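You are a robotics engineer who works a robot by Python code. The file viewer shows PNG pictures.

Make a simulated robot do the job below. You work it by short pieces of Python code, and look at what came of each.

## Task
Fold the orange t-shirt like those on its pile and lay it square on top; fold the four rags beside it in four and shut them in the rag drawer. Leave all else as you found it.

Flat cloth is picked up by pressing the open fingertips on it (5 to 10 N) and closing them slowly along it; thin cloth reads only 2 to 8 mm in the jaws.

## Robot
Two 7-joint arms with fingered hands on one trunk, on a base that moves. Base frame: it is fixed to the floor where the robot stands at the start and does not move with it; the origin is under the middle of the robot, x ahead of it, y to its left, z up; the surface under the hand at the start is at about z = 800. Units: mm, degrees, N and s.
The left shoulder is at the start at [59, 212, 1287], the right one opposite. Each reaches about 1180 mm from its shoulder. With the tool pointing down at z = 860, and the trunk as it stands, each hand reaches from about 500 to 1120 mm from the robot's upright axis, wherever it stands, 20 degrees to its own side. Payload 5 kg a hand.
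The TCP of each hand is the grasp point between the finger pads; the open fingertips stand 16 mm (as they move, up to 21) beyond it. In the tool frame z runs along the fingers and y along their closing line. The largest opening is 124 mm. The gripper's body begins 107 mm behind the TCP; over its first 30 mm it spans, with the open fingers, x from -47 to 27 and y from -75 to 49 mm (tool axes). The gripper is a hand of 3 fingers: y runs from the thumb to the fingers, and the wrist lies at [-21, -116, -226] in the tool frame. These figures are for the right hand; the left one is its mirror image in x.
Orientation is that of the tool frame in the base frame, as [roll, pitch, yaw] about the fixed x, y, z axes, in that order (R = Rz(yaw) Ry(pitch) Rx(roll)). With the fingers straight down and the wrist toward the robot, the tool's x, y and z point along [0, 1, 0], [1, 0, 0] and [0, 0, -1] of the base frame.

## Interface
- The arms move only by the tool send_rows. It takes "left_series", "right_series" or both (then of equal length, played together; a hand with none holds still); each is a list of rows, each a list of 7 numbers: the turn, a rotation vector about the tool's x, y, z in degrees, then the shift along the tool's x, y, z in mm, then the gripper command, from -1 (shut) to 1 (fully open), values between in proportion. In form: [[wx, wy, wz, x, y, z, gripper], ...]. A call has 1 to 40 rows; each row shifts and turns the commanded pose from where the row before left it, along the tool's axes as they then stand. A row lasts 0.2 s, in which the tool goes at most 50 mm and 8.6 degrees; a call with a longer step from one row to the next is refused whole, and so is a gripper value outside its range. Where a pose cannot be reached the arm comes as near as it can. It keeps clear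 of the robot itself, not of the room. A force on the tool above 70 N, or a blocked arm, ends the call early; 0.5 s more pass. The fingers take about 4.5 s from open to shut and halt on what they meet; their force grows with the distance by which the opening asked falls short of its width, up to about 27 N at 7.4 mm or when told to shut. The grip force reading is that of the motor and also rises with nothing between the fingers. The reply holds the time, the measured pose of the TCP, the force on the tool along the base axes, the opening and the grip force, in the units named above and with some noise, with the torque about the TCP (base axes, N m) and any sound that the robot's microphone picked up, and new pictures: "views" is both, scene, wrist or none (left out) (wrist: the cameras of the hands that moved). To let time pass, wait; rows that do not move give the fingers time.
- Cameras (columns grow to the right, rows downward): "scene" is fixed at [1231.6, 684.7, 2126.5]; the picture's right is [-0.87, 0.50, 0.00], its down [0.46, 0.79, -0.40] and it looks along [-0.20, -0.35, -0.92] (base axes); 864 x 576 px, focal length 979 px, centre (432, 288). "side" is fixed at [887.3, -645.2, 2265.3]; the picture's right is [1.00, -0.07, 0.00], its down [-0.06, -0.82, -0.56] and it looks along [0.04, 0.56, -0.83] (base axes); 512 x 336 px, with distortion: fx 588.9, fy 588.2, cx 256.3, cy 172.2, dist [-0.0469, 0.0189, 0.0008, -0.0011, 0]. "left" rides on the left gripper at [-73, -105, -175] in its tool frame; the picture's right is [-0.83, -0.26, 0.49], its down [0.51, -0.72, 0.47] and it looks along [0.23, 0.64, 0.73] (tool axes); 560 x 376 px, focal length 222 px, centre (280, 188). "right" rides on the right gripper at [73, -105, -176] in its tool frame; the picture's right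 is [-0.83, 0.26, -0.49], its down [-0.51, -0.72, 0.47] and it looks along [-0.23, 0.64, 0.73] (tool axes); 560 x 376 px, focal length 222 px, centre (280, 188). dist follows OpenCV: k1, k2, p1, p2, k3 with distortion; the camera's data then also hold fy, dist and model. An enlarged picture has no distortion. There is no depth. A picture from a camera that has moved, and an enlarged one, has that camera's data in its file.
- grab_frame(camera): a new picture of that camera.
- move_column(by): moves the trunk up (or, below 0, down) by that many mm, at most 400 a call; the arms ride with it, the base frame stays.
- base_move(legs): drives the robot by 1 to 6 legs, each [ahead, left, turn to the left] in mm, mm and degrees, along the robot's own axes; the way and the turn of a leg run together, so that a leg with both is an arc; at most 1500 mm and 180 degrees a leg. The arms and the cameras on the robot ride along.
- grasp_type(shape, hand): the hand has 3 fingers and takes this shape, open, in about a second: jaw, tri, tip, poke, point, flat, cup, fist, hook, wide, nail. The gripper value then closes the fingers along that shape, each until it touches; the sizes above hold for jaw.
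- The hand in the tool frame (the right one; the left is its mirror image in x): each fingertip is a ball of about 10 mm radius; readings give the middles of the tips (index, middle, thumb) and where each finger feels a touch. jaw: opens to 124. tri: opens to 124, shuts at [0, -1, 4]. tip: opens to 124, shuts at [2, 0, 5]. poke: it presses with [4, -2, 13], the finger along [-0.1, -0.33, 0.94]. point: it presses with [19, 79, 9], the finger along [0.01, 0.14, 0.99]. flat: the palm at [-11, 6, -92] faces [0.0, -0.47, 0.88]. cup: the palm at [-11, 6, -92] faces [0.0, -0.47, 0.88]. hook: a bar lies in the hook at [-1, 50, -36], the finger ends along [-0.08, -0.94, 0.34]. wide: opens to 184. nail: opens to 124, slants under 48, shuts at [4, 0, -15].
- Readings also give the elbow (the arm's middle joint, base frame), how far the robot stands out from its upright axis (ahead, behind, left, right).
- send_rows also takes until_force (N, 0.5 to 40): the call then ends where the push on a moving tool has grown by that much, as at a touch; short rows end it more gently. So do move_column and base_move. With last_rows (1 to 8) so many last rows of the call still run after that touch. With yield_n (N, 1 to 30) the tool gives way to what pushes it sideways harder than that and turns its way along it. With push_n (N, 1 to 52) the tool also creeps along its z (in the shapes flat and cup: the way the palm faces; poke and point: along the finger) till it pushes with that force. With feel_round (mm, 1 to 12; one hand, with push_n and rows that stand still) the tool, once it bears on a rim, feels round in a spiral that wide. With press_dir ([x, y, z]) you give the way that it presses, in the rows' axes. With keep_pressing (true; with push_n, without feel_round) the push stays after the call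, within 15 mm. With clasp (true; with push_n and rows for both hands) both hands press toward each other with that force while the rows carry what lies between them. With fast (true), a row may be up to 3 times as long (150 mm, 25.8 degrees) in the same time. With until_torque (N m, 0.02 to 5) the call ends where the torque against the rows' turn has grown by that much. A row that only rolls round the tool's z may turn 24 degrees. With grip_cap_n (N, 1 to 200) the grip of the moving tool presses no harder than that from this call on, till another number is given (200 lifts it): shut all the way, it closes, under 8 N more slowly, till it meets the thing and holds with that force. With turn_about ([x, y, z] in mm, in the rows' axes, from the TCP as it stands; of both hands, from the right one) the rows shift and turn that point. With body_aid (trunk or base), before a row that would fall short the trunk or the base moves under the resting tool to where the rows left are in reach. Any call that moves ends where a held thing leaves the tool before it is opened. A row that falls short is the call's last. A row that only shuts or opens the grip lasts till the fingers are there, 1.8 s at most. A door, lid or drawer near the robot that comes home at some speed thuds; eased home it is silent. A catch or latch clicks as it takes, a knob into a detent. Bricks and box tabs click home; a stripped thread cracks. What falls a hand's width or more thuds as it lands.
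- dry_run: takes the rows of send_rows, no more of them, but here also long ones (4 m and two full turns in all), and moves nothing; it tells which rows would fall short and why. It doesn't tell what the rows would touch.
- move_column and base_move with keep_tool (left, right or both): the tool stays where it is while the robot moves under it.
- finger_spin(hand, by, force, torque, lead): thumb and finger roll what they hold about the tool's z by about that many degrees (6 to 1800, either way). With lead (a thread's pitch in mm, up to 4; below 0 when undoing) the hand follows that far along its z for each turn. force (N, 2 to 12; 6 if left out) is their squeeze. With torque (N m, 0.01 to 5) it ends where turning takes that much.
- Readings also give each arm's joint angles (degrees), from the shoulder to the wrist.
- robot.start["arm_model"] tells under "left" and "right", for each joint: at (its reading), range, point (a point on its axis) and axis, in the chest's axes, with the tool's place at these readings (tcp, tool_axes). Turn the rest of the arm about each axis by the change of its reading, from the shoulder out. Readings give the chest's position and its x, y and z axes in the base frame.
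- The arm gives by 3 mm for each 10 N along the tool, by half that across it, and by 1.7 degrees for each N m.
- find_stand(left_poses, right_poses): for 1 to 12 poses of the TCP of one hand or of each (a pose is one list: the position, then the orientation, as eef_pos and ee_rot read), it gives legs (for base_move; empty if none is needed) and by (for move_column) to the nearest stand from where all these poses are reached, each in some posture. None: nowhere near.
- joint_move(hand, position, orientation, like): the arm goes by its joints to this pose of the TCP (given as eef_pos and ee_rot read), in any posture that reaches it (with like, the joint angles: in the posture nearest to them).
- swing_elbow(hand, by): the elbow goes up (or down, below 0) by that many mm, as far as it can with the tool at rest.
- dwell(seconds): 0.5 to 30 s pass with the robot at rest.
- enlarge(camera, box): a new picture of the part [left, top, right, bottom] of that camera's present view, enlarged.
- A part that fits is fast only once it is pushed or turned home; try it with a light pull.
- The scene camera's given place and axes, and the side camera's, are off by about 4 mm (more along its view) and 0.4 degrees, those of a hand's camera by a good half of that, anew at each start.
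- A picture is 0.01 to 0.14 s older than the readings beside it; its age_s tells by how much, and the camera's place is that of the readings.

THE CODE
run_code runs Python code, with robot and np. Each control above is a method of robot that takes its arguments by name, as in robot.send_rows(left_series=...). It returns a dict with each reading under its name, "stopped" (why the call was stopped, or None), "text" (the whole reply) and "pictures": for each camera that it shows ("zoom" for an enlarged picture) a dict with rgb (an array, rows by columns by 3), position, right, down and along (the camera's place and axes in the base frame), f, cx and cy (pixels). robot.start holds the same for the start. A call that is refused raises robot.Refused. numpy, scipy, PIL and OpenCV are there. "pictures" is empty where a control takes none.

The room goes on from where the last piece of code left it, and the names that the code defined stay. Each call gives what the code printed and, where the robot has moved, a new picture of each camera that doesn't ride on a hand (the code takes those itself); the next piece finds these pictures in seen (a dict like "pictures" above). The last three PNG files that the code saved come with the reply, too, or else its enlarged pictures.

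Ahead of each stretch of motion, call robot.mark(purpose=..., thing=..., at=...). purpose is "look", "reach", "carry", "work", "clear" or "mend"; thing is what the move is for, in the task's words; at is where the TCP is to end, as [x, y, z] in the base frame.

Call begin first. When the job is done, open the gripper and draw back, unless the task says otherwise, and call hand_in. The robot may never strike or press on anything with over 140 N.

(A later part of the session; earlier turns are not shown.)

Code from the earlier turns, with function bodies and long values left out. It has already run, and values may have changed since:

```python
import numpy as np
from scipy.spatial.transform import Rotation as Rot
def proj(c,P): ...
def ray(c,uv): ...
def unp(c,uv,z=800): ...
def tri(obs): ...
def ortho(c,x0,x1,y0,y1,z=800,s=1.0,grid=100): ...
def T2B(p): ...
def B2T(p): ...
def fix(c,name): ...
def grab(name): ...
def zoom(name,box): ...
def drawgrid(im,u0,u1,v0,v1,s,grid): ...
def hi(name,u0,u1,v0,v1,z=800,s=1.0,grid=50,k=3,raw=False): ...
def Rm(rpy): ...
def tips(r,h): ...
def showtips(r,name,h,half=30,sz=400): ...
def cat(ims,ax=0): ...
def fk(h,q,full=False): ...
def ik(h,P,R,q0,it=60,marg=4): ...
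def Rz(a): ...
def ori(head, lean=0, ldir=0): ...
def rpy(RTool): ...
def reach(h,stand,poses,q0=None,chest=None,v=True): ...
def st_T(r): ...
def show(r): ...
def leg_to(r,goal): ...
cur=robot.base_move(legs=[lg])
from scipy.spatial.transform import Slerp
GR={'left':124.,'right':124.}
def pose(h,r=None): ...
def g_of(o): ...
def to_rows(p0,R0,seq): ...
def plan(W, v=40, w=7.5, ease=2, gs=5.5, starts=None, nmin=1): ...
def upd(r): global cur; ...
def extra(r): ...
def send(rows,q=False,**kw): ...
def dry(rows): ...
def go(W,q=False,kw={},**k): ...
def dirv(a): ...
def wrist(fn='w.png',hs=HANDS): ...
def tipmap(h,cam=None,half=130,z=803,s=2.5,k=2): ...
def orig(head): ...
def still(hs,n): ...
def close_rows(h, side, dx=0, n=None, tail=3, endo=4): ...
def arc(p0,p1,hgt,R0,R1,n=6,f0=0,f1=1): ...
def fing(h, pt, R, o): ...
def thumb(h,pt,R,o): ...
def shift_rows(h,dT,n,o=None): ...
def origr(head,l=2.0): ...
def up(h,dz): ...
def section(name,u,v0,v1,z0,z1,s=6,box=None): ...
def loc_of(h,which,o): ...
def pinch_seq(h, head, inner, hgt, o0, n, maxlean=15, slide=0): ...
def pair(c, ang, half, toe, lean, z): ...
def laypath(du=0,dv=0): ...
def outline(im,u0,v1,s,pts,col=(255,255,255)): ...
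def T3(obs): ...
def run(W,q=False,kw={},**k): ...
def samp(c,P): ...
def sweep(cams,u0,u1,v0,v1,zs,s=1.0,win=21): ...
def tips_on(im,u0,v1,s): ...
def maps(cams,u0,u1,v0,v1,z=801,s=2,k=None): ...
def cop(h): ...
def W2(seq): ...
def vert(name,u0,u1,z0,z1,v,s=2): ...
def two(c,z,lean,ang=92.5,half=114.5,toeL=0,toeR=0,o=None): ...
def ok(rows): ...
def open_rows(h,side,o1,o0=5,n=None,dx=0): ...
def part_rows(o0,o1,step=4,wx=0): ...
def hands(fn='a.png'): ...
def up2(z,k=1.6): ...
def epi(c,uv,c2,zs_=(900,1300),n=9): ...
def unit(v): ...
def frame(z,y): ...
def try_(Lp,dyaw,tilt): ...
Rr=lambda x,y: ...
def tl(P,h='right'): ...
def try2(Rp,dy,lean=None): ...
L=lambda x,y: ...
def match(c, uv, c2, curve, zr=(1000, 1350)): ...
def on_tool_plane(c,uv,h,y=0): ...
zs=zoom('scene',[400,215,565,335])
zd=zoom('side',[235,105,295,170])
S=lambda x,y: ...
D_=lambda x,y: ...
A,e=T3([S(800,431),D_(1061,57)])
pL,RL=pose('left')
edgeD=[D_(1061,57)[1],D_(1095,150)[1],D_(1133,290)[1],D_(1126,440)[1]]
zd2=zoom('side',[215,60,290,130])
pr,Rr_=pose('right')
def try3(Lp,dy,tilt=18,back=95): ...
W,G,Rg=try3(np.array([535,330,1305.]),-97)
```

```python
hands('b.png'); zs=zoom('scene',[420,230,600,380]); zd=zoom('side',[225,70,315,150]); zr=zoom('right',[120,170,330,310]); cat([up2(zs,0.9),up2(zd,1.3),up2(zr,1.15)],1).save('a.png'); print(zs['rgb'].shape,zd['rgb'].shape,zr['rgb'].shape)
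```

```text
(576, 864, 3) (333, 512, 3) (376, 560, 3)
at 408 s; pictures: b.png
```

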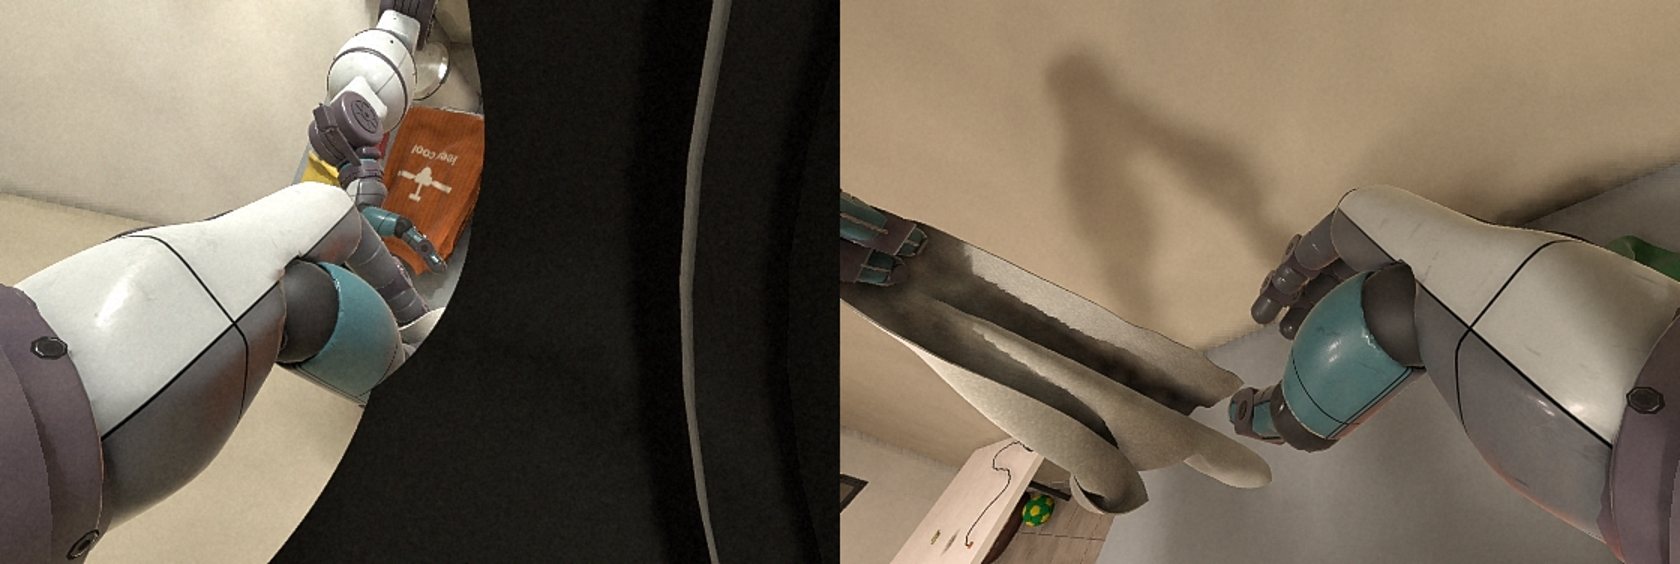

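```python
zs=zoom('scene',[420,230,600,380]); zd=zoom('side',[205,70,295,150]); zr=zoom('right',[120,170,330,310]); cat([up2(zs,1.0),up2(zd,1.6)],1).save('a.png'); up2(zr,2).save('b.png')
```

```text
at 408 s; pictures: a.png, b.png
```

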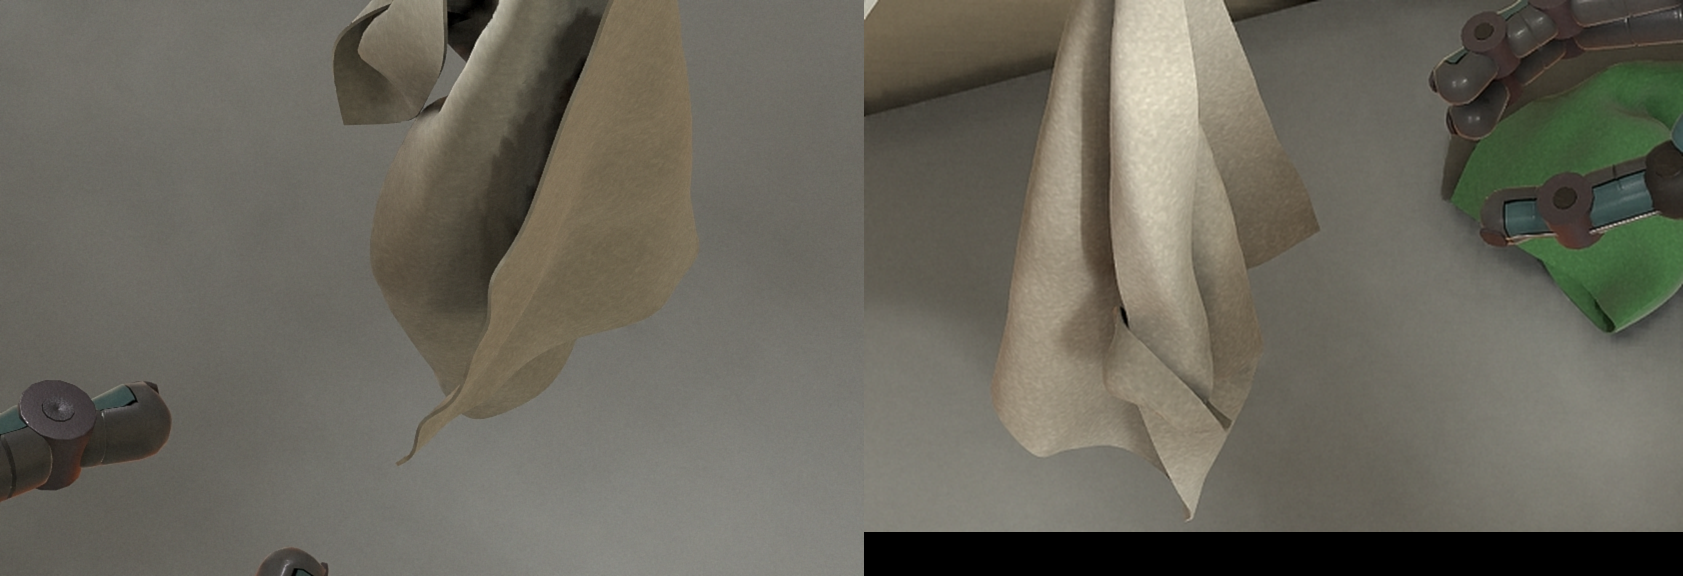

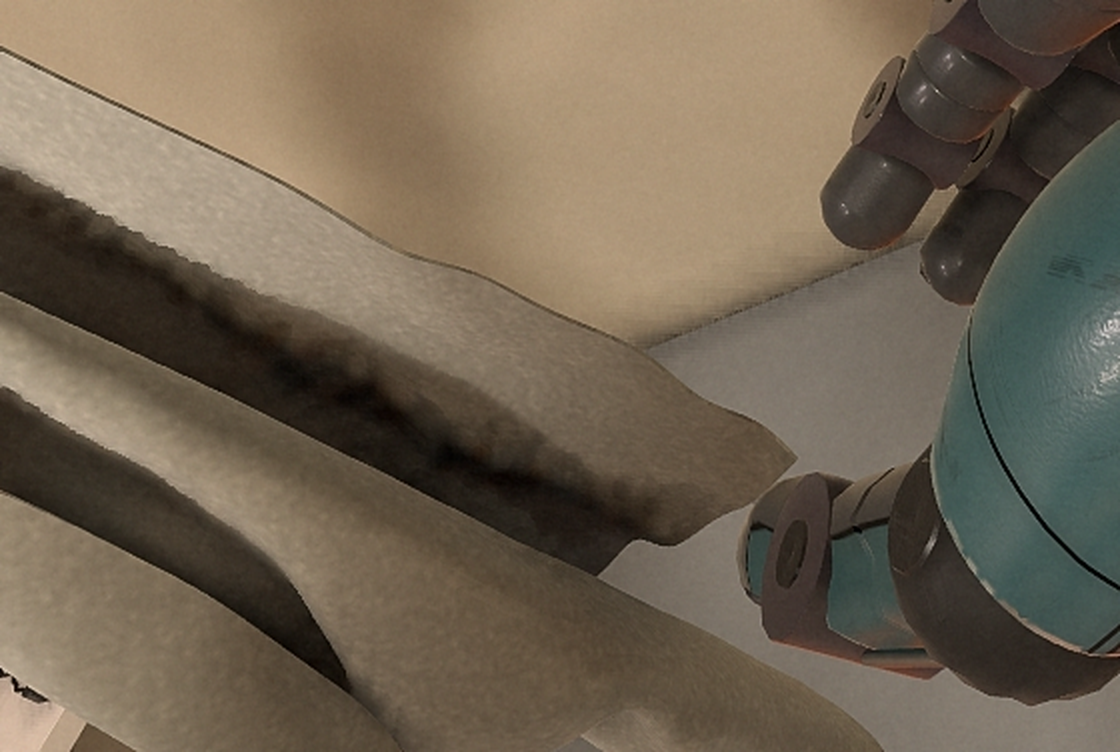

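```python
S=lambda x,y:(zs,(x,y)); D_=lambda x,y:(zd,((x-864)/1.6,y/1.6)); Rr=lambda x,y:(zr,(x/2,y/2))
for o in([S(398,464),Rr(796,458)],[S(398,464),D_(1320,230),Rr(796,458)]):
    P,e=T3(o); print(P,e,tl(P))
eS=[S(*p)[1] for p in[(398,464),(420,425),(465,380),(490,310),(493,270),(525,225),(560,120),(605,0)]]
for x,y in[(750,418),(690,390),(600,335),(470,272),(390,245)]:
    P,e=match(zr,Rr(x,y)[1],zs,eS); print('AB',P,e,tl(P))
eS=[S(*p)[1] for p in[(398,464),(440,430),(480,395),(540,345),(655,315),(698,250)]]
for x,y in[(730,515),(675,545),(630,540)]:
    P,e=match(zr,Rr(x,y)[1],zs,eS); print('AD',P,e,tl(P))
```

```text
[ 612.9  362.4 1058.3] [0.9 0.9] [-25.8  13.1  85.4]
[ 614.6  362.2 1060.3] [1.7 1.2 1.2] [-24.4  13.1  83.2]
AB [ 613.8  363.9 1075.3] 1.0 [-9.8 14.7 79.5]
AB [ 607.6  364.6 1090.1] 0.4 [ 6.2 14.7 80.8]
AB [ 597.9  368.8 1112.5] 0.1 [30.6 17.7 83.5]
AB [ 589.5  367.7 1144.8] 1.4 [63.9 15.6 81.3]
AB [ 585.8  363.9 1162.5] 0.3 [81.7 11.5 78.8]
AD [ 578.4  361.4 1045.3] 0.1 [-27.5   7.8 121.9]
AD [ 548.6  362.2 1037.9] 0.5 [-25.3   4.9 152.4]
AD [ 506.6  378.1 1024.3] 0.3 [-24.7  15.5 198.1]
at 408 s; pictures: none, as the robot has not moved
```

```python
pr,Rr_=pose('right'); G=pr+Rr_@np.array([0,12,101.])
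robot.mark(purpose='reach',thing='white rag',at=list(T2B(G).round()))
r=run({'right':[(pr+Rr_@np.array([0,12,55.]),None,40),(G,None,28)]},v=16,q=True)
r=send({'right':[[0,0,0,0,0,0,g_of(o)] for o in(16,4,0,0)]}); GR['right']=0
print(cur['right_fingertips'])
zs=zoom('scene',[420,230,600,380]); zr=zoom('right',[130,130,340,290])
cat([up2(zs,1.0),up2(zr,1.6)],1).save('a.png')
```

```text
>> ["right joints allow a turn about the tool's z of: [130.0, -30.0]"]
  >> ['left_mean force: [0.03, 0.11, -0.08]', 'right_mean force: [0.57, -0.92, -0.13]', "right joints allow a turn about the tool's z of: [130.0, -30.0]"]
t=413.7 stopped: None stand [ 674.7 -426.3   89.9] chest z 1292.9
  left [ 535.9  330.1 1304.3] head -25 z [-0.17  0.33 -0.93] F [ 0.3  0.1 -0.9] open 0.0 gf 26.9 q [122, 36, -70, 84, 108, -97, -68] el [ 206.   37. 1359.]
  right [ 589.8  364.  1079. ] head 83 z [-0.94  0.12 -0.31] F [ 0.  -1.   0.7] open 0.0 gf 27.0 q [57, 22, -33, 106, 44, -45, 76] el [1044.  -86.  929.]
[[9.5, 4.4, 5.8], [-14.0, 1.5, 4.6], [-0.1, -8.8, 4.3]]
at 414 s; pictures: scene, side, a.png
```

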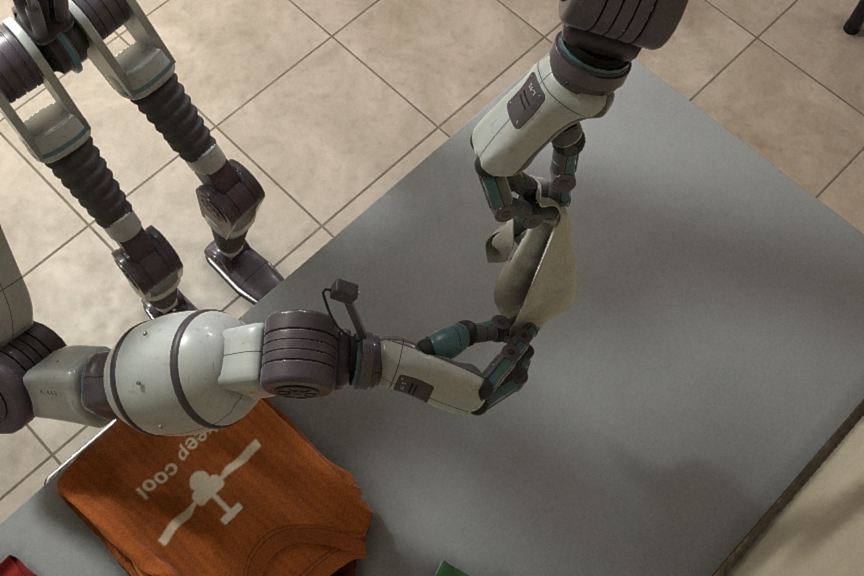

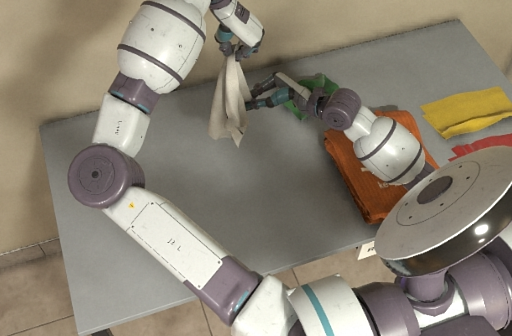

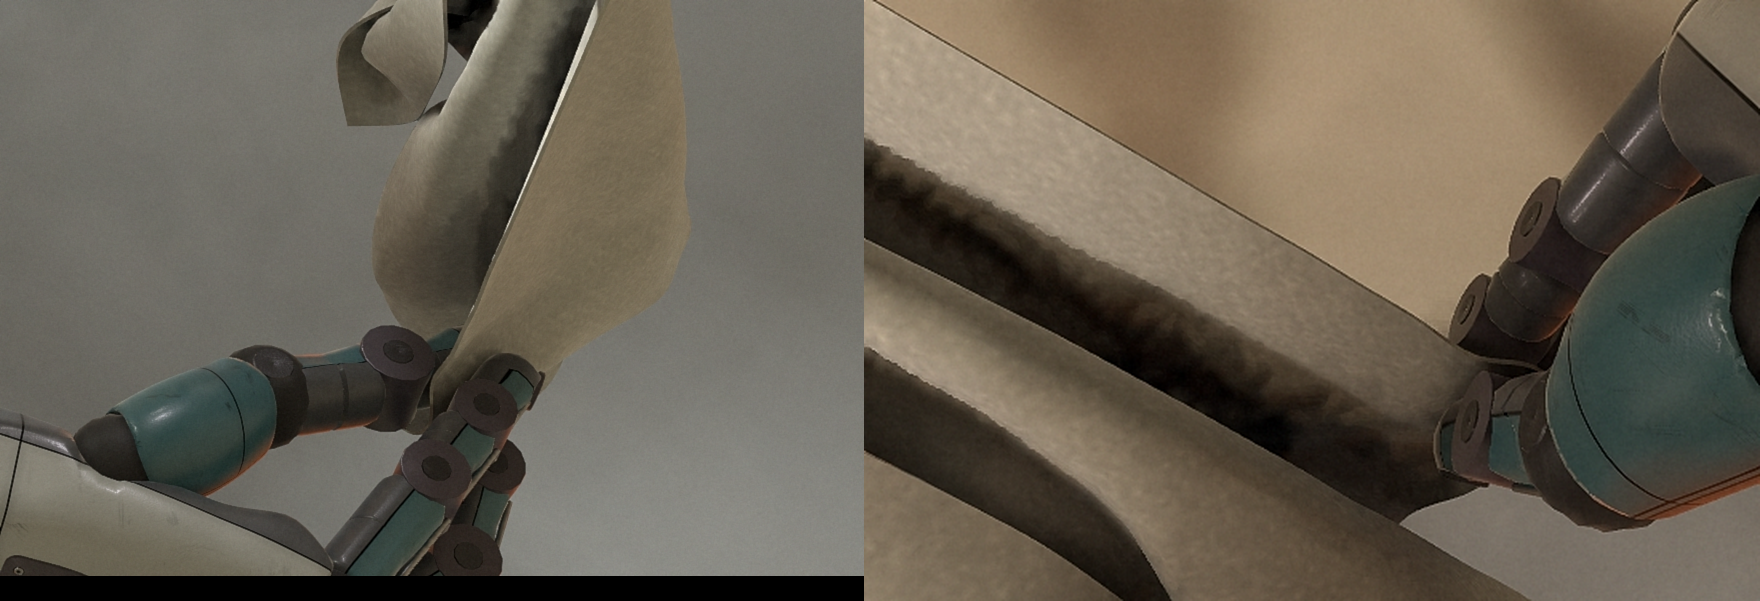

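```python
robot.mark(purpose='work',thing='white rag',at=list(T2B(np.array([722,440,1130.])).round()))
r=upd(robot.swing_elbow(hand='right',by=220)); show(cur); print(extra(r))
pL,RL=pose('left'); pr,Rr_=pose('right'); RLt=origr(12,35); RRt=origr(92,-8)
sL=Slerp([0,1],Rot.from_matrix([RL,RLt])); sR=Slerp([0,1],Rot.from_matrix([Rr_,RRt]))
W={'left':[((505,365,1270),sL(0.35).as_matrix(),None),((488,405,1200),sL(0.7).as_matrix(),None),((486,440,1130),RLt,None)],
   'right':[((655,385,1105),sR(0.35).as_matrix(),None),((702,415,1122),sR(0.7).as_matrix(),None),((718,440,1130),RRt,None)]}
r=run(W,v=28,w=6.5,ease=3)
hands('b.png'); zs=zoom('scene',[400,200,760,500]); zd=zoom('side',[170,20,350,200]); cat([up2(zs,1.1),up2(zd,1.7)],1).save('a.png')
```

```text
t=416.1 stopped: None stand [ 674.7 -426.3   89.9] chest z 1293.0
  left [ 535.6  330.  1304.2] head -25 z [-0.17  0.33 -0.93] F [ 0.7  0.3 -1.2] open 0.0 gf 27.5 q [122, 36, -70, 84, 108, -97, -68] el [ 206.   37. 1359.]
  right [ 589.7  363.7 1078.8] head 83 z [-0.94  0.11 -0.31] F [ 0.1 -0.9  1.2] open 0.0 gf 27.1 q [91, 41, -81, 106, 20, -23, 134] el [1174.   -7. 1147.]
[]
  >> ["left joints allow a turn about the tool's z of: [100.0, -230.0]", "right joints allow a turn about the tool's z of: [110.0, -120.0]"]
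t=419.6 stopped: None stand [ 674.7 -426.3   89.9] chest z 1292.4
  left [ 487.8  441.3 1130.7] head 12 z [ 0.57  0.12 -0.82] F [6.  0.4 1.2] open 0.0 gf 26.9 q [92, 43, -55, 68, 132, -66, -68] el [ 159.   -8. 1169.]
  right [ 716.9  439.6 1130.8] head 92 z [ 0.   -0.14 -0.99] F [-4.2  0.  -0.8] open 0.0 gf 27.4 q [141, 22, -124, 82, 95, -55, 57] el [1037.   47. 1480.]
at 420 s; pictures: scene, side, b.png, a.png
```

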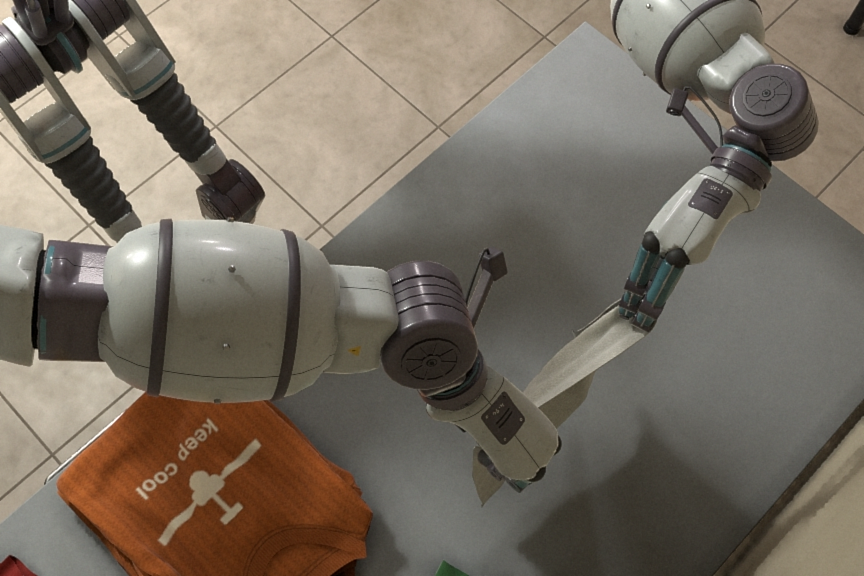

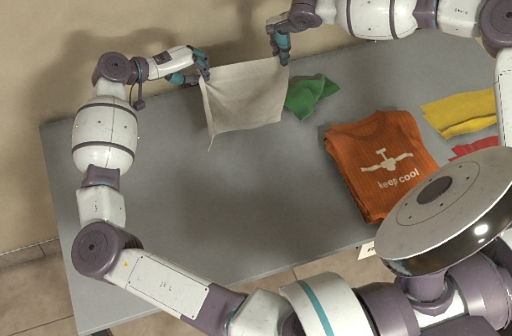

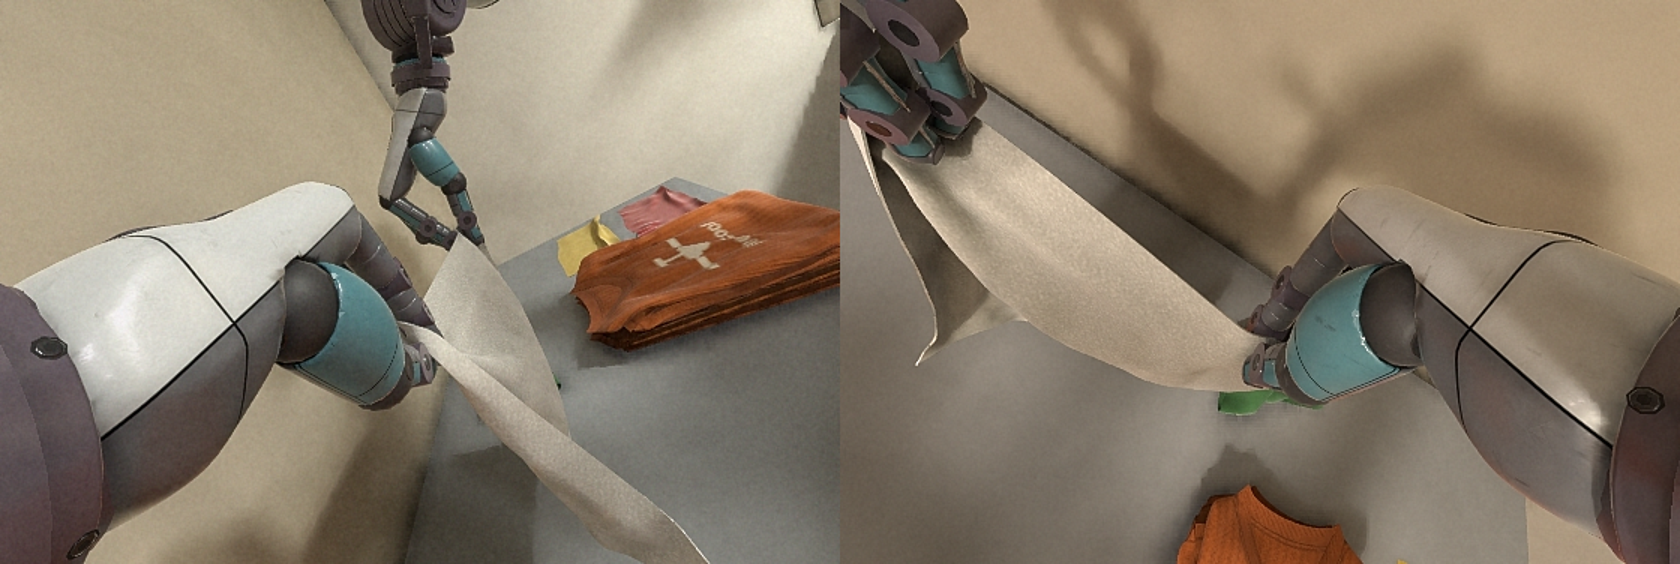

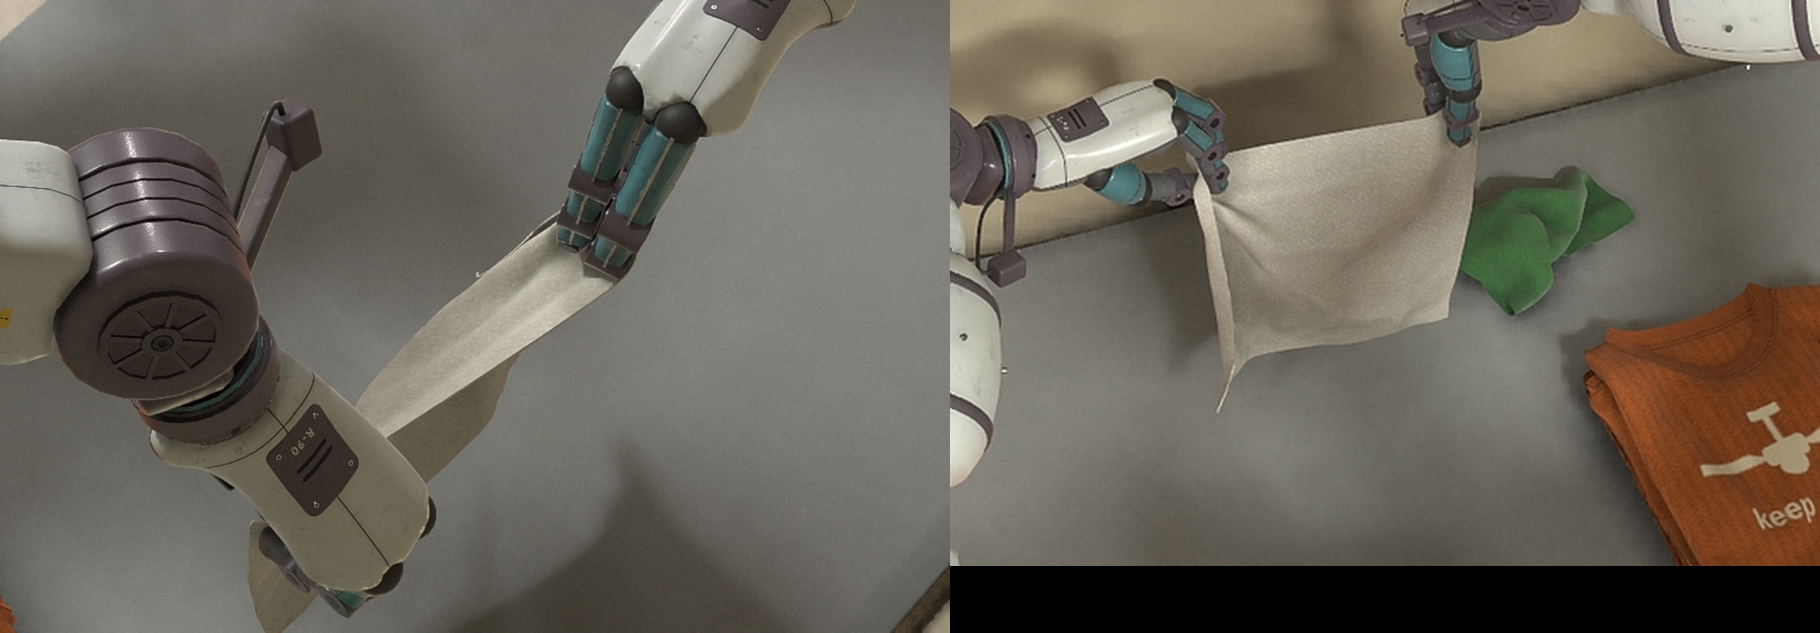

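```python
def Ru(a): return Rot.from_euler('x',a,degrees=True).as_matrix()
RL1=Rz(-15)@Ru(40)@origr(0,48)
W1={'left':[((492,450,1085),RL1,None)],'right':[((717,450,1085),origr(92,0),None)]}
W2_={'left':[((492,400,1032),RL1,None),((492,310,972),RL1,None),((492,232,922),Rz(-8)@Ru(35)@origr(0,48),None)],'right':[((717,400,1032),origr(92,8),None),((717,310,972),origr(92,10),None),((717,232,922),origr(92,8),None)]}
W3={'left':[((492,290,900),Ru(15)@origr(0,45),None),((492,345,860),origr(0,42),None),((492,367,830),origr(0,40),None)],'right':[((717,290,900),origr(92,-8),None),((717,345,860),origr(92,-20),None),((717,367,828),origr(92,-25),None)]}
print(ok(plan({h:W1[h]+W2_[h]+W3[h] for h in W1},v=30,w=8)))
robot.mark(purpose='work',thing='white rag',at=list(T2B(np.array([717,232,922.])).round()))
r=run(W1,v=25,w=6.5,ease=2)
hands('b.png'); zs=zoom('scene',[400,200,760,500]); zd=zoom('side',[170,20,350,200]); cat([up2(zs,1.1),up2(zd,1.7)],1).save('a.png')
```

```text
(True, 'every row is in reach')
  >> ["left joints allow a turn about the tool's z of: [50.0, -150.0]", "right joints allow a turn about the tool's z of: [130.0, -130.0]"]
t=425.3 stopped: None stand [ 674.7 -426.3   89.9] chest z 1292.4
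  left [ 489.9  449.6 1085.5] head -50 z [ 0.83  0.23 -0.51] F [2.7 1.4 1.3] open 0.0 gf 26.6 q [90, 29, -45, 41, 139, -99, -126] el [ 254.   45. 1138.]
  right [ 718.4  450.1 1084.2] head 92 z [-0. -0. -1.] F [ 0.1 -0.5 -0.2] open 0.0 gf 26.5 q [138, 24, -125, 88, 78, -49, 70] el [1053.   52. 1455.]
at 426 s; pictures: scene, side, b.png, a.png
```

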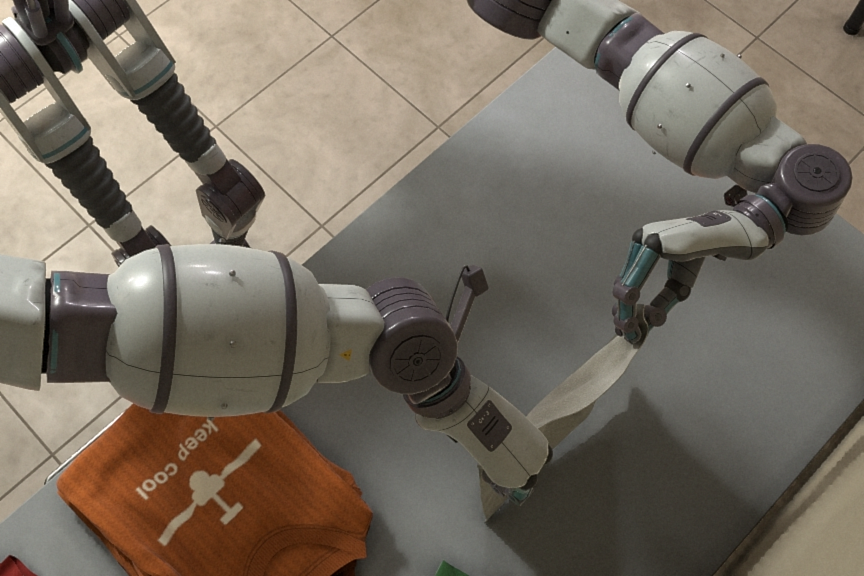

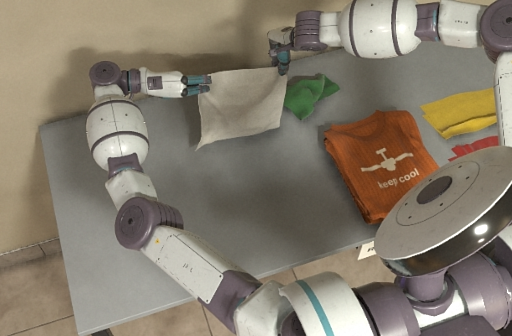

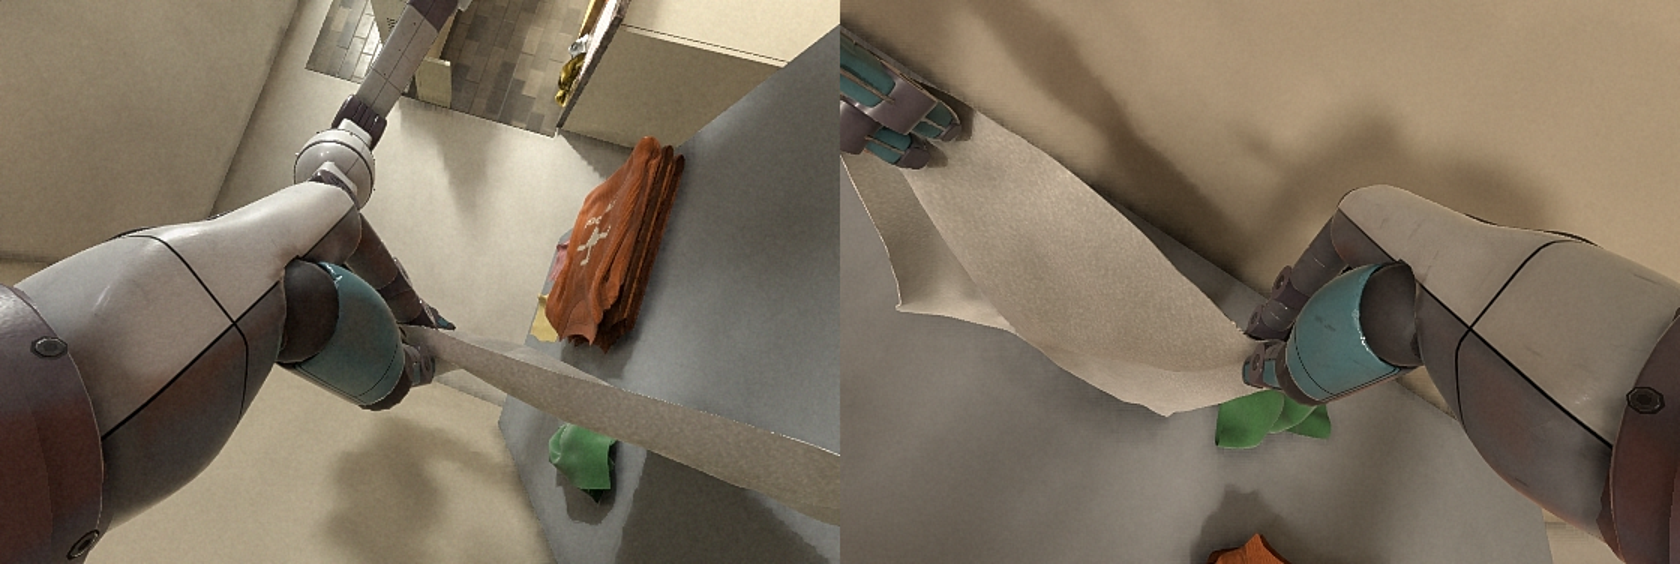

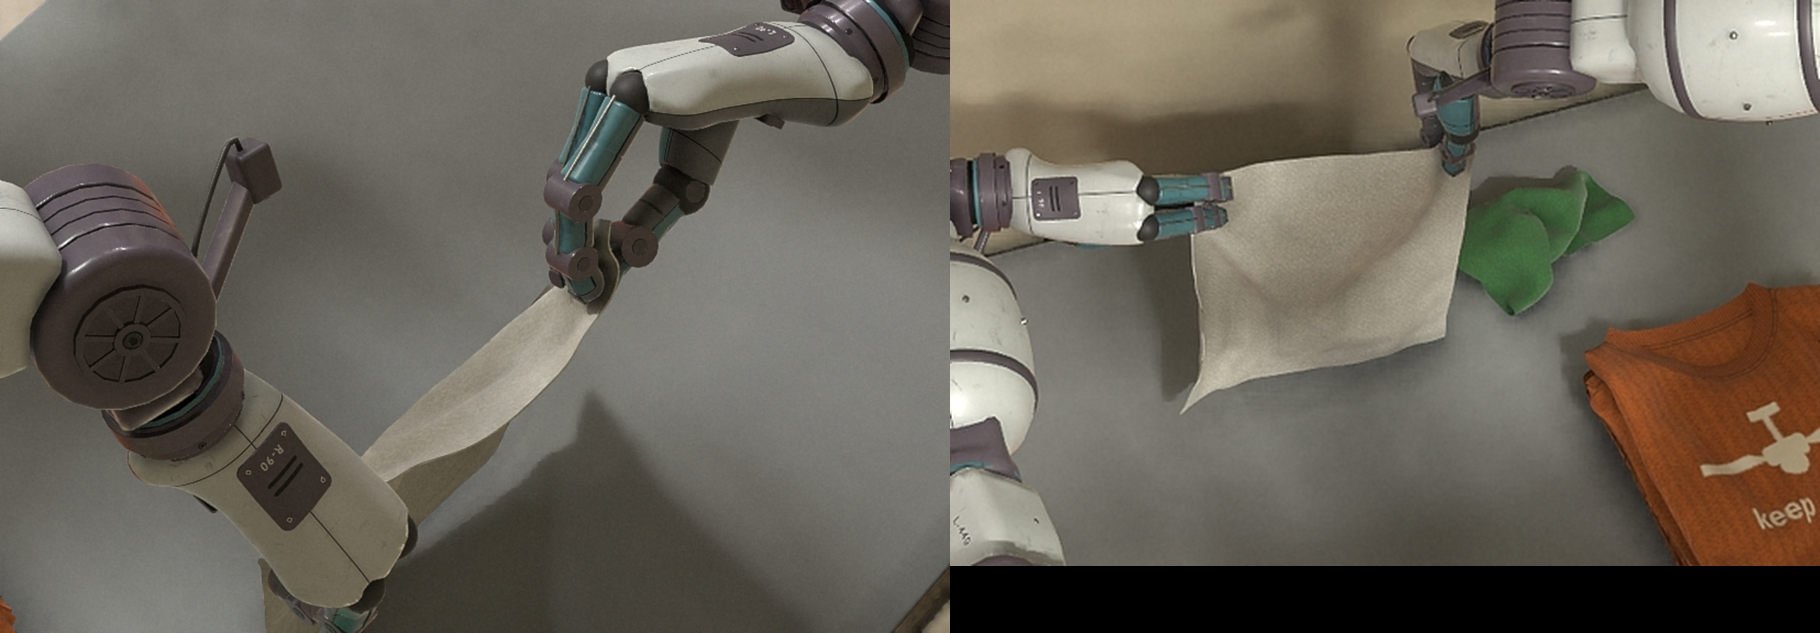

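```python
W2_={'left':[((490,410,1040),RL1,None),((490,315,978),RL1,None),((490,232,922),Rz(-8)@Ru(35)@origr(0,48),None)],'right':[((718,410,1040),origr(92,8),None),((718,315,978),origr(92,10),None),((718,232,922),origr(92,8),None)]}
r=run(W2_,v=25,w=6.5,ease=2)
hands('a.png'); maps(['scene','side'],420,820,160,500,s=2).save('b.png')
```

```text
>> ["left joints allow a turn about the tool's z of: [80.0, -120.0]", "right joints allow a turn about the tool's z of: [90.0, -60.0]"]
t=428.6 stopped: None stand [ 674.7 -426.3   89.9] chest z 1292.8
  left [489.7 231.8 923. ] head -40 z [ 0.79  0.28 -0.55] F [2.9 1.6 1.2] open 0.0 gf 27.2 q [54, 51, -40, 88, 144, -73, -126] el [ 104. -172. 1026.]
  right [718.4 232.3 921.1] head 92 z [-0.    0.14 -0.99] F [ 0.4 -0.5 -0.4] open 0.0 gf 26.9 q [124, 34, -124, 124, 32, -68, 109] el [1131.   44. 1341.]
at 429 s; pictures: scene, side, a.png, b.png
```

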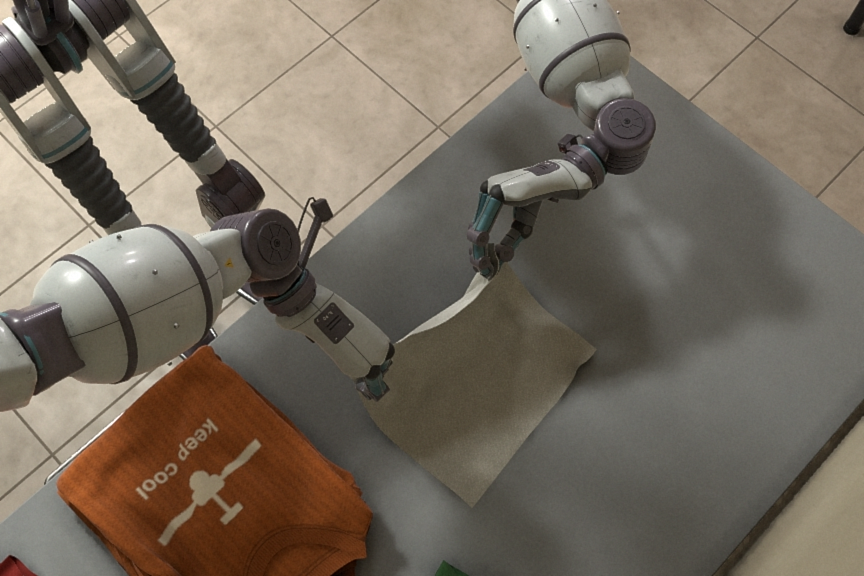

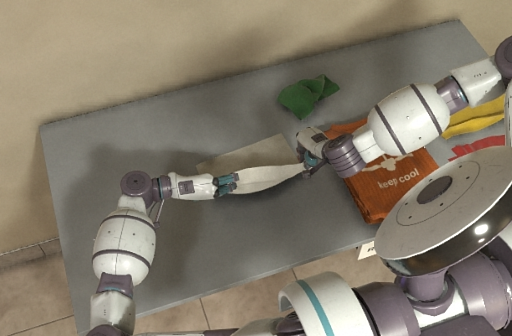

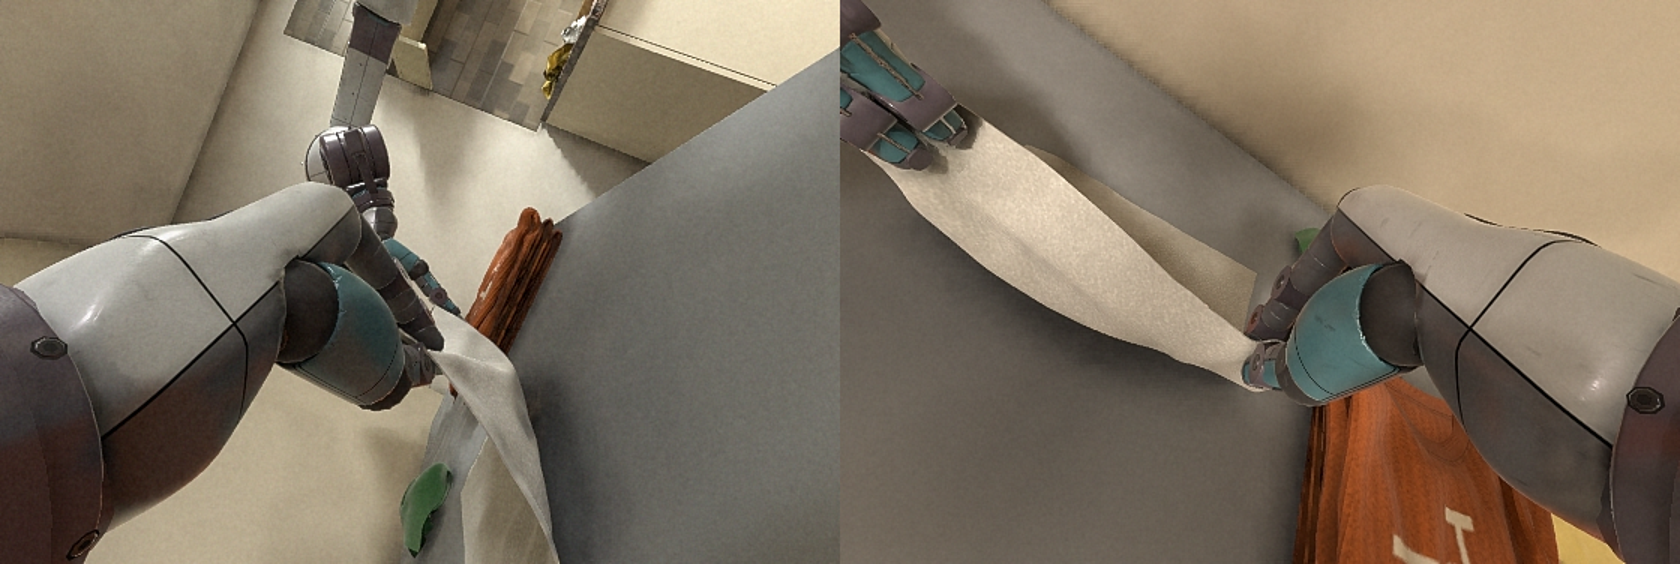

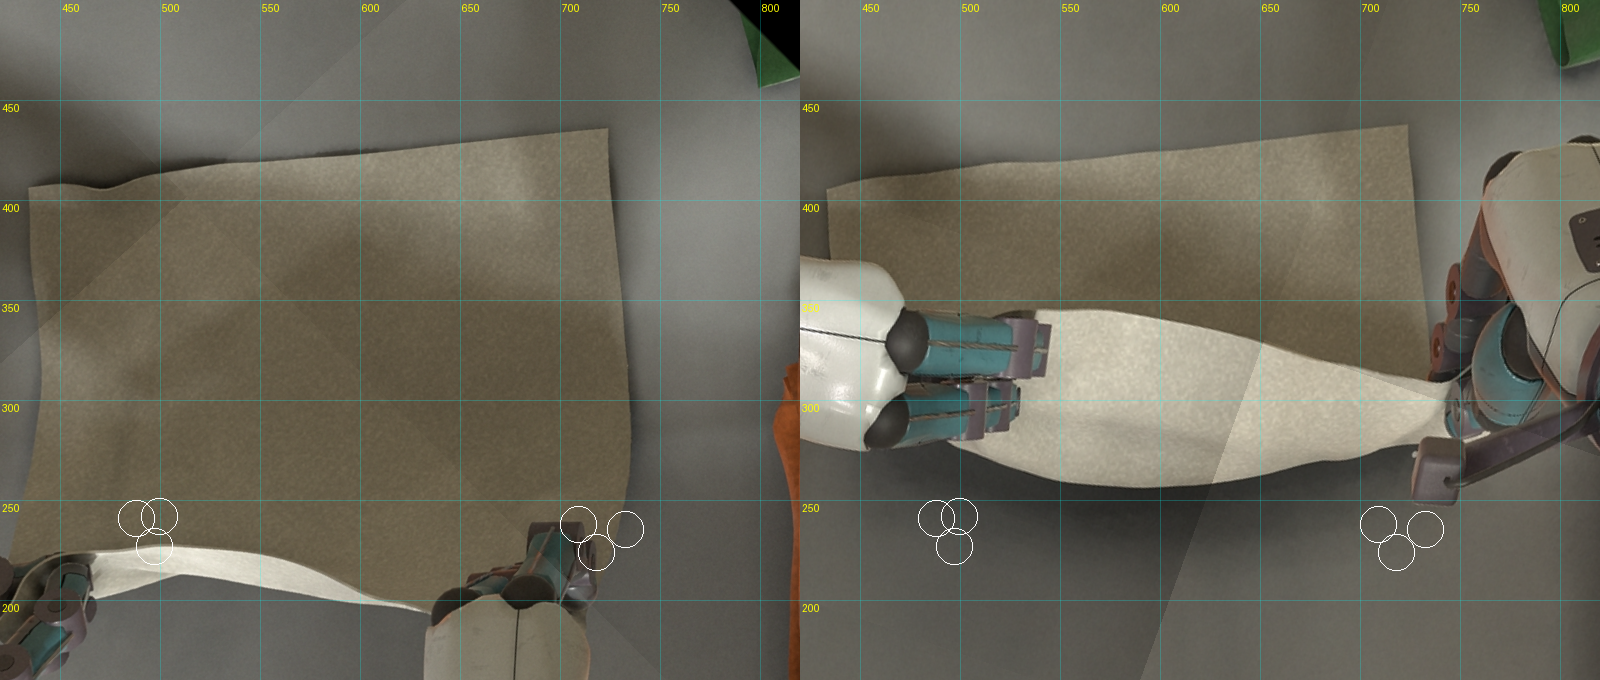

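```python
RLf=origr(6,42); RRf=origr(96,-32)
W3={'left':[((490,250,905),Ru(28)@origr(0,46),None),((486,305,890),Ru(12)@origr(3,44),None),((482,355,862),RLf,None),((480,374,833),RLf,None)],
    'right':[((717,268,908),origr(94,-4),None),((712,328,890),origr(96,-16),None),((707,384,860),origr(96,-28),None),((705,403,830),RRf,None)]}
robot.mark(purpose='work',thing='white rag',at=list(T2B(np.array([705,403,830.])).round()))
r=run(W3,v=20,w=6,ease=2)
hands('a.png'); maps(['scene','side'],400,800,200,500,s=2).save('b.png'); maps(['left','right'],400,800,200,500,s=2).save('c.png')
```

```text
>> ["left joints allow a turn about the tool's z of: [90.0, -70.0]", "right joints allow a turn about the tool's z of: [80.0, -70.0]"]
t=432.1 stopped: None stand [ 674.7 -426.3   89.9] chest z 1292.5
  left [480.4 373.4 832.8] head 6 z [ 0.67  0.07 -0.74] F [2.2 1.3 1. ] open 0.0 gf 27.3 q [70, 37, -52, 56, 140, -72, -99] el [ 194.  -57. 1029.]
  right [705.6 403.  830.3] head 96 z [ 0.06 -0.53 -0.85] F [ 0.3 -0.9 -0.4] open 0.0 gf 27.1 q [112, 15, -117, 61, 100, -62, 39] el [ 976.  106. 1258.]
at 432 s; pictures: scene, side, a.png, b.png, c.png
```

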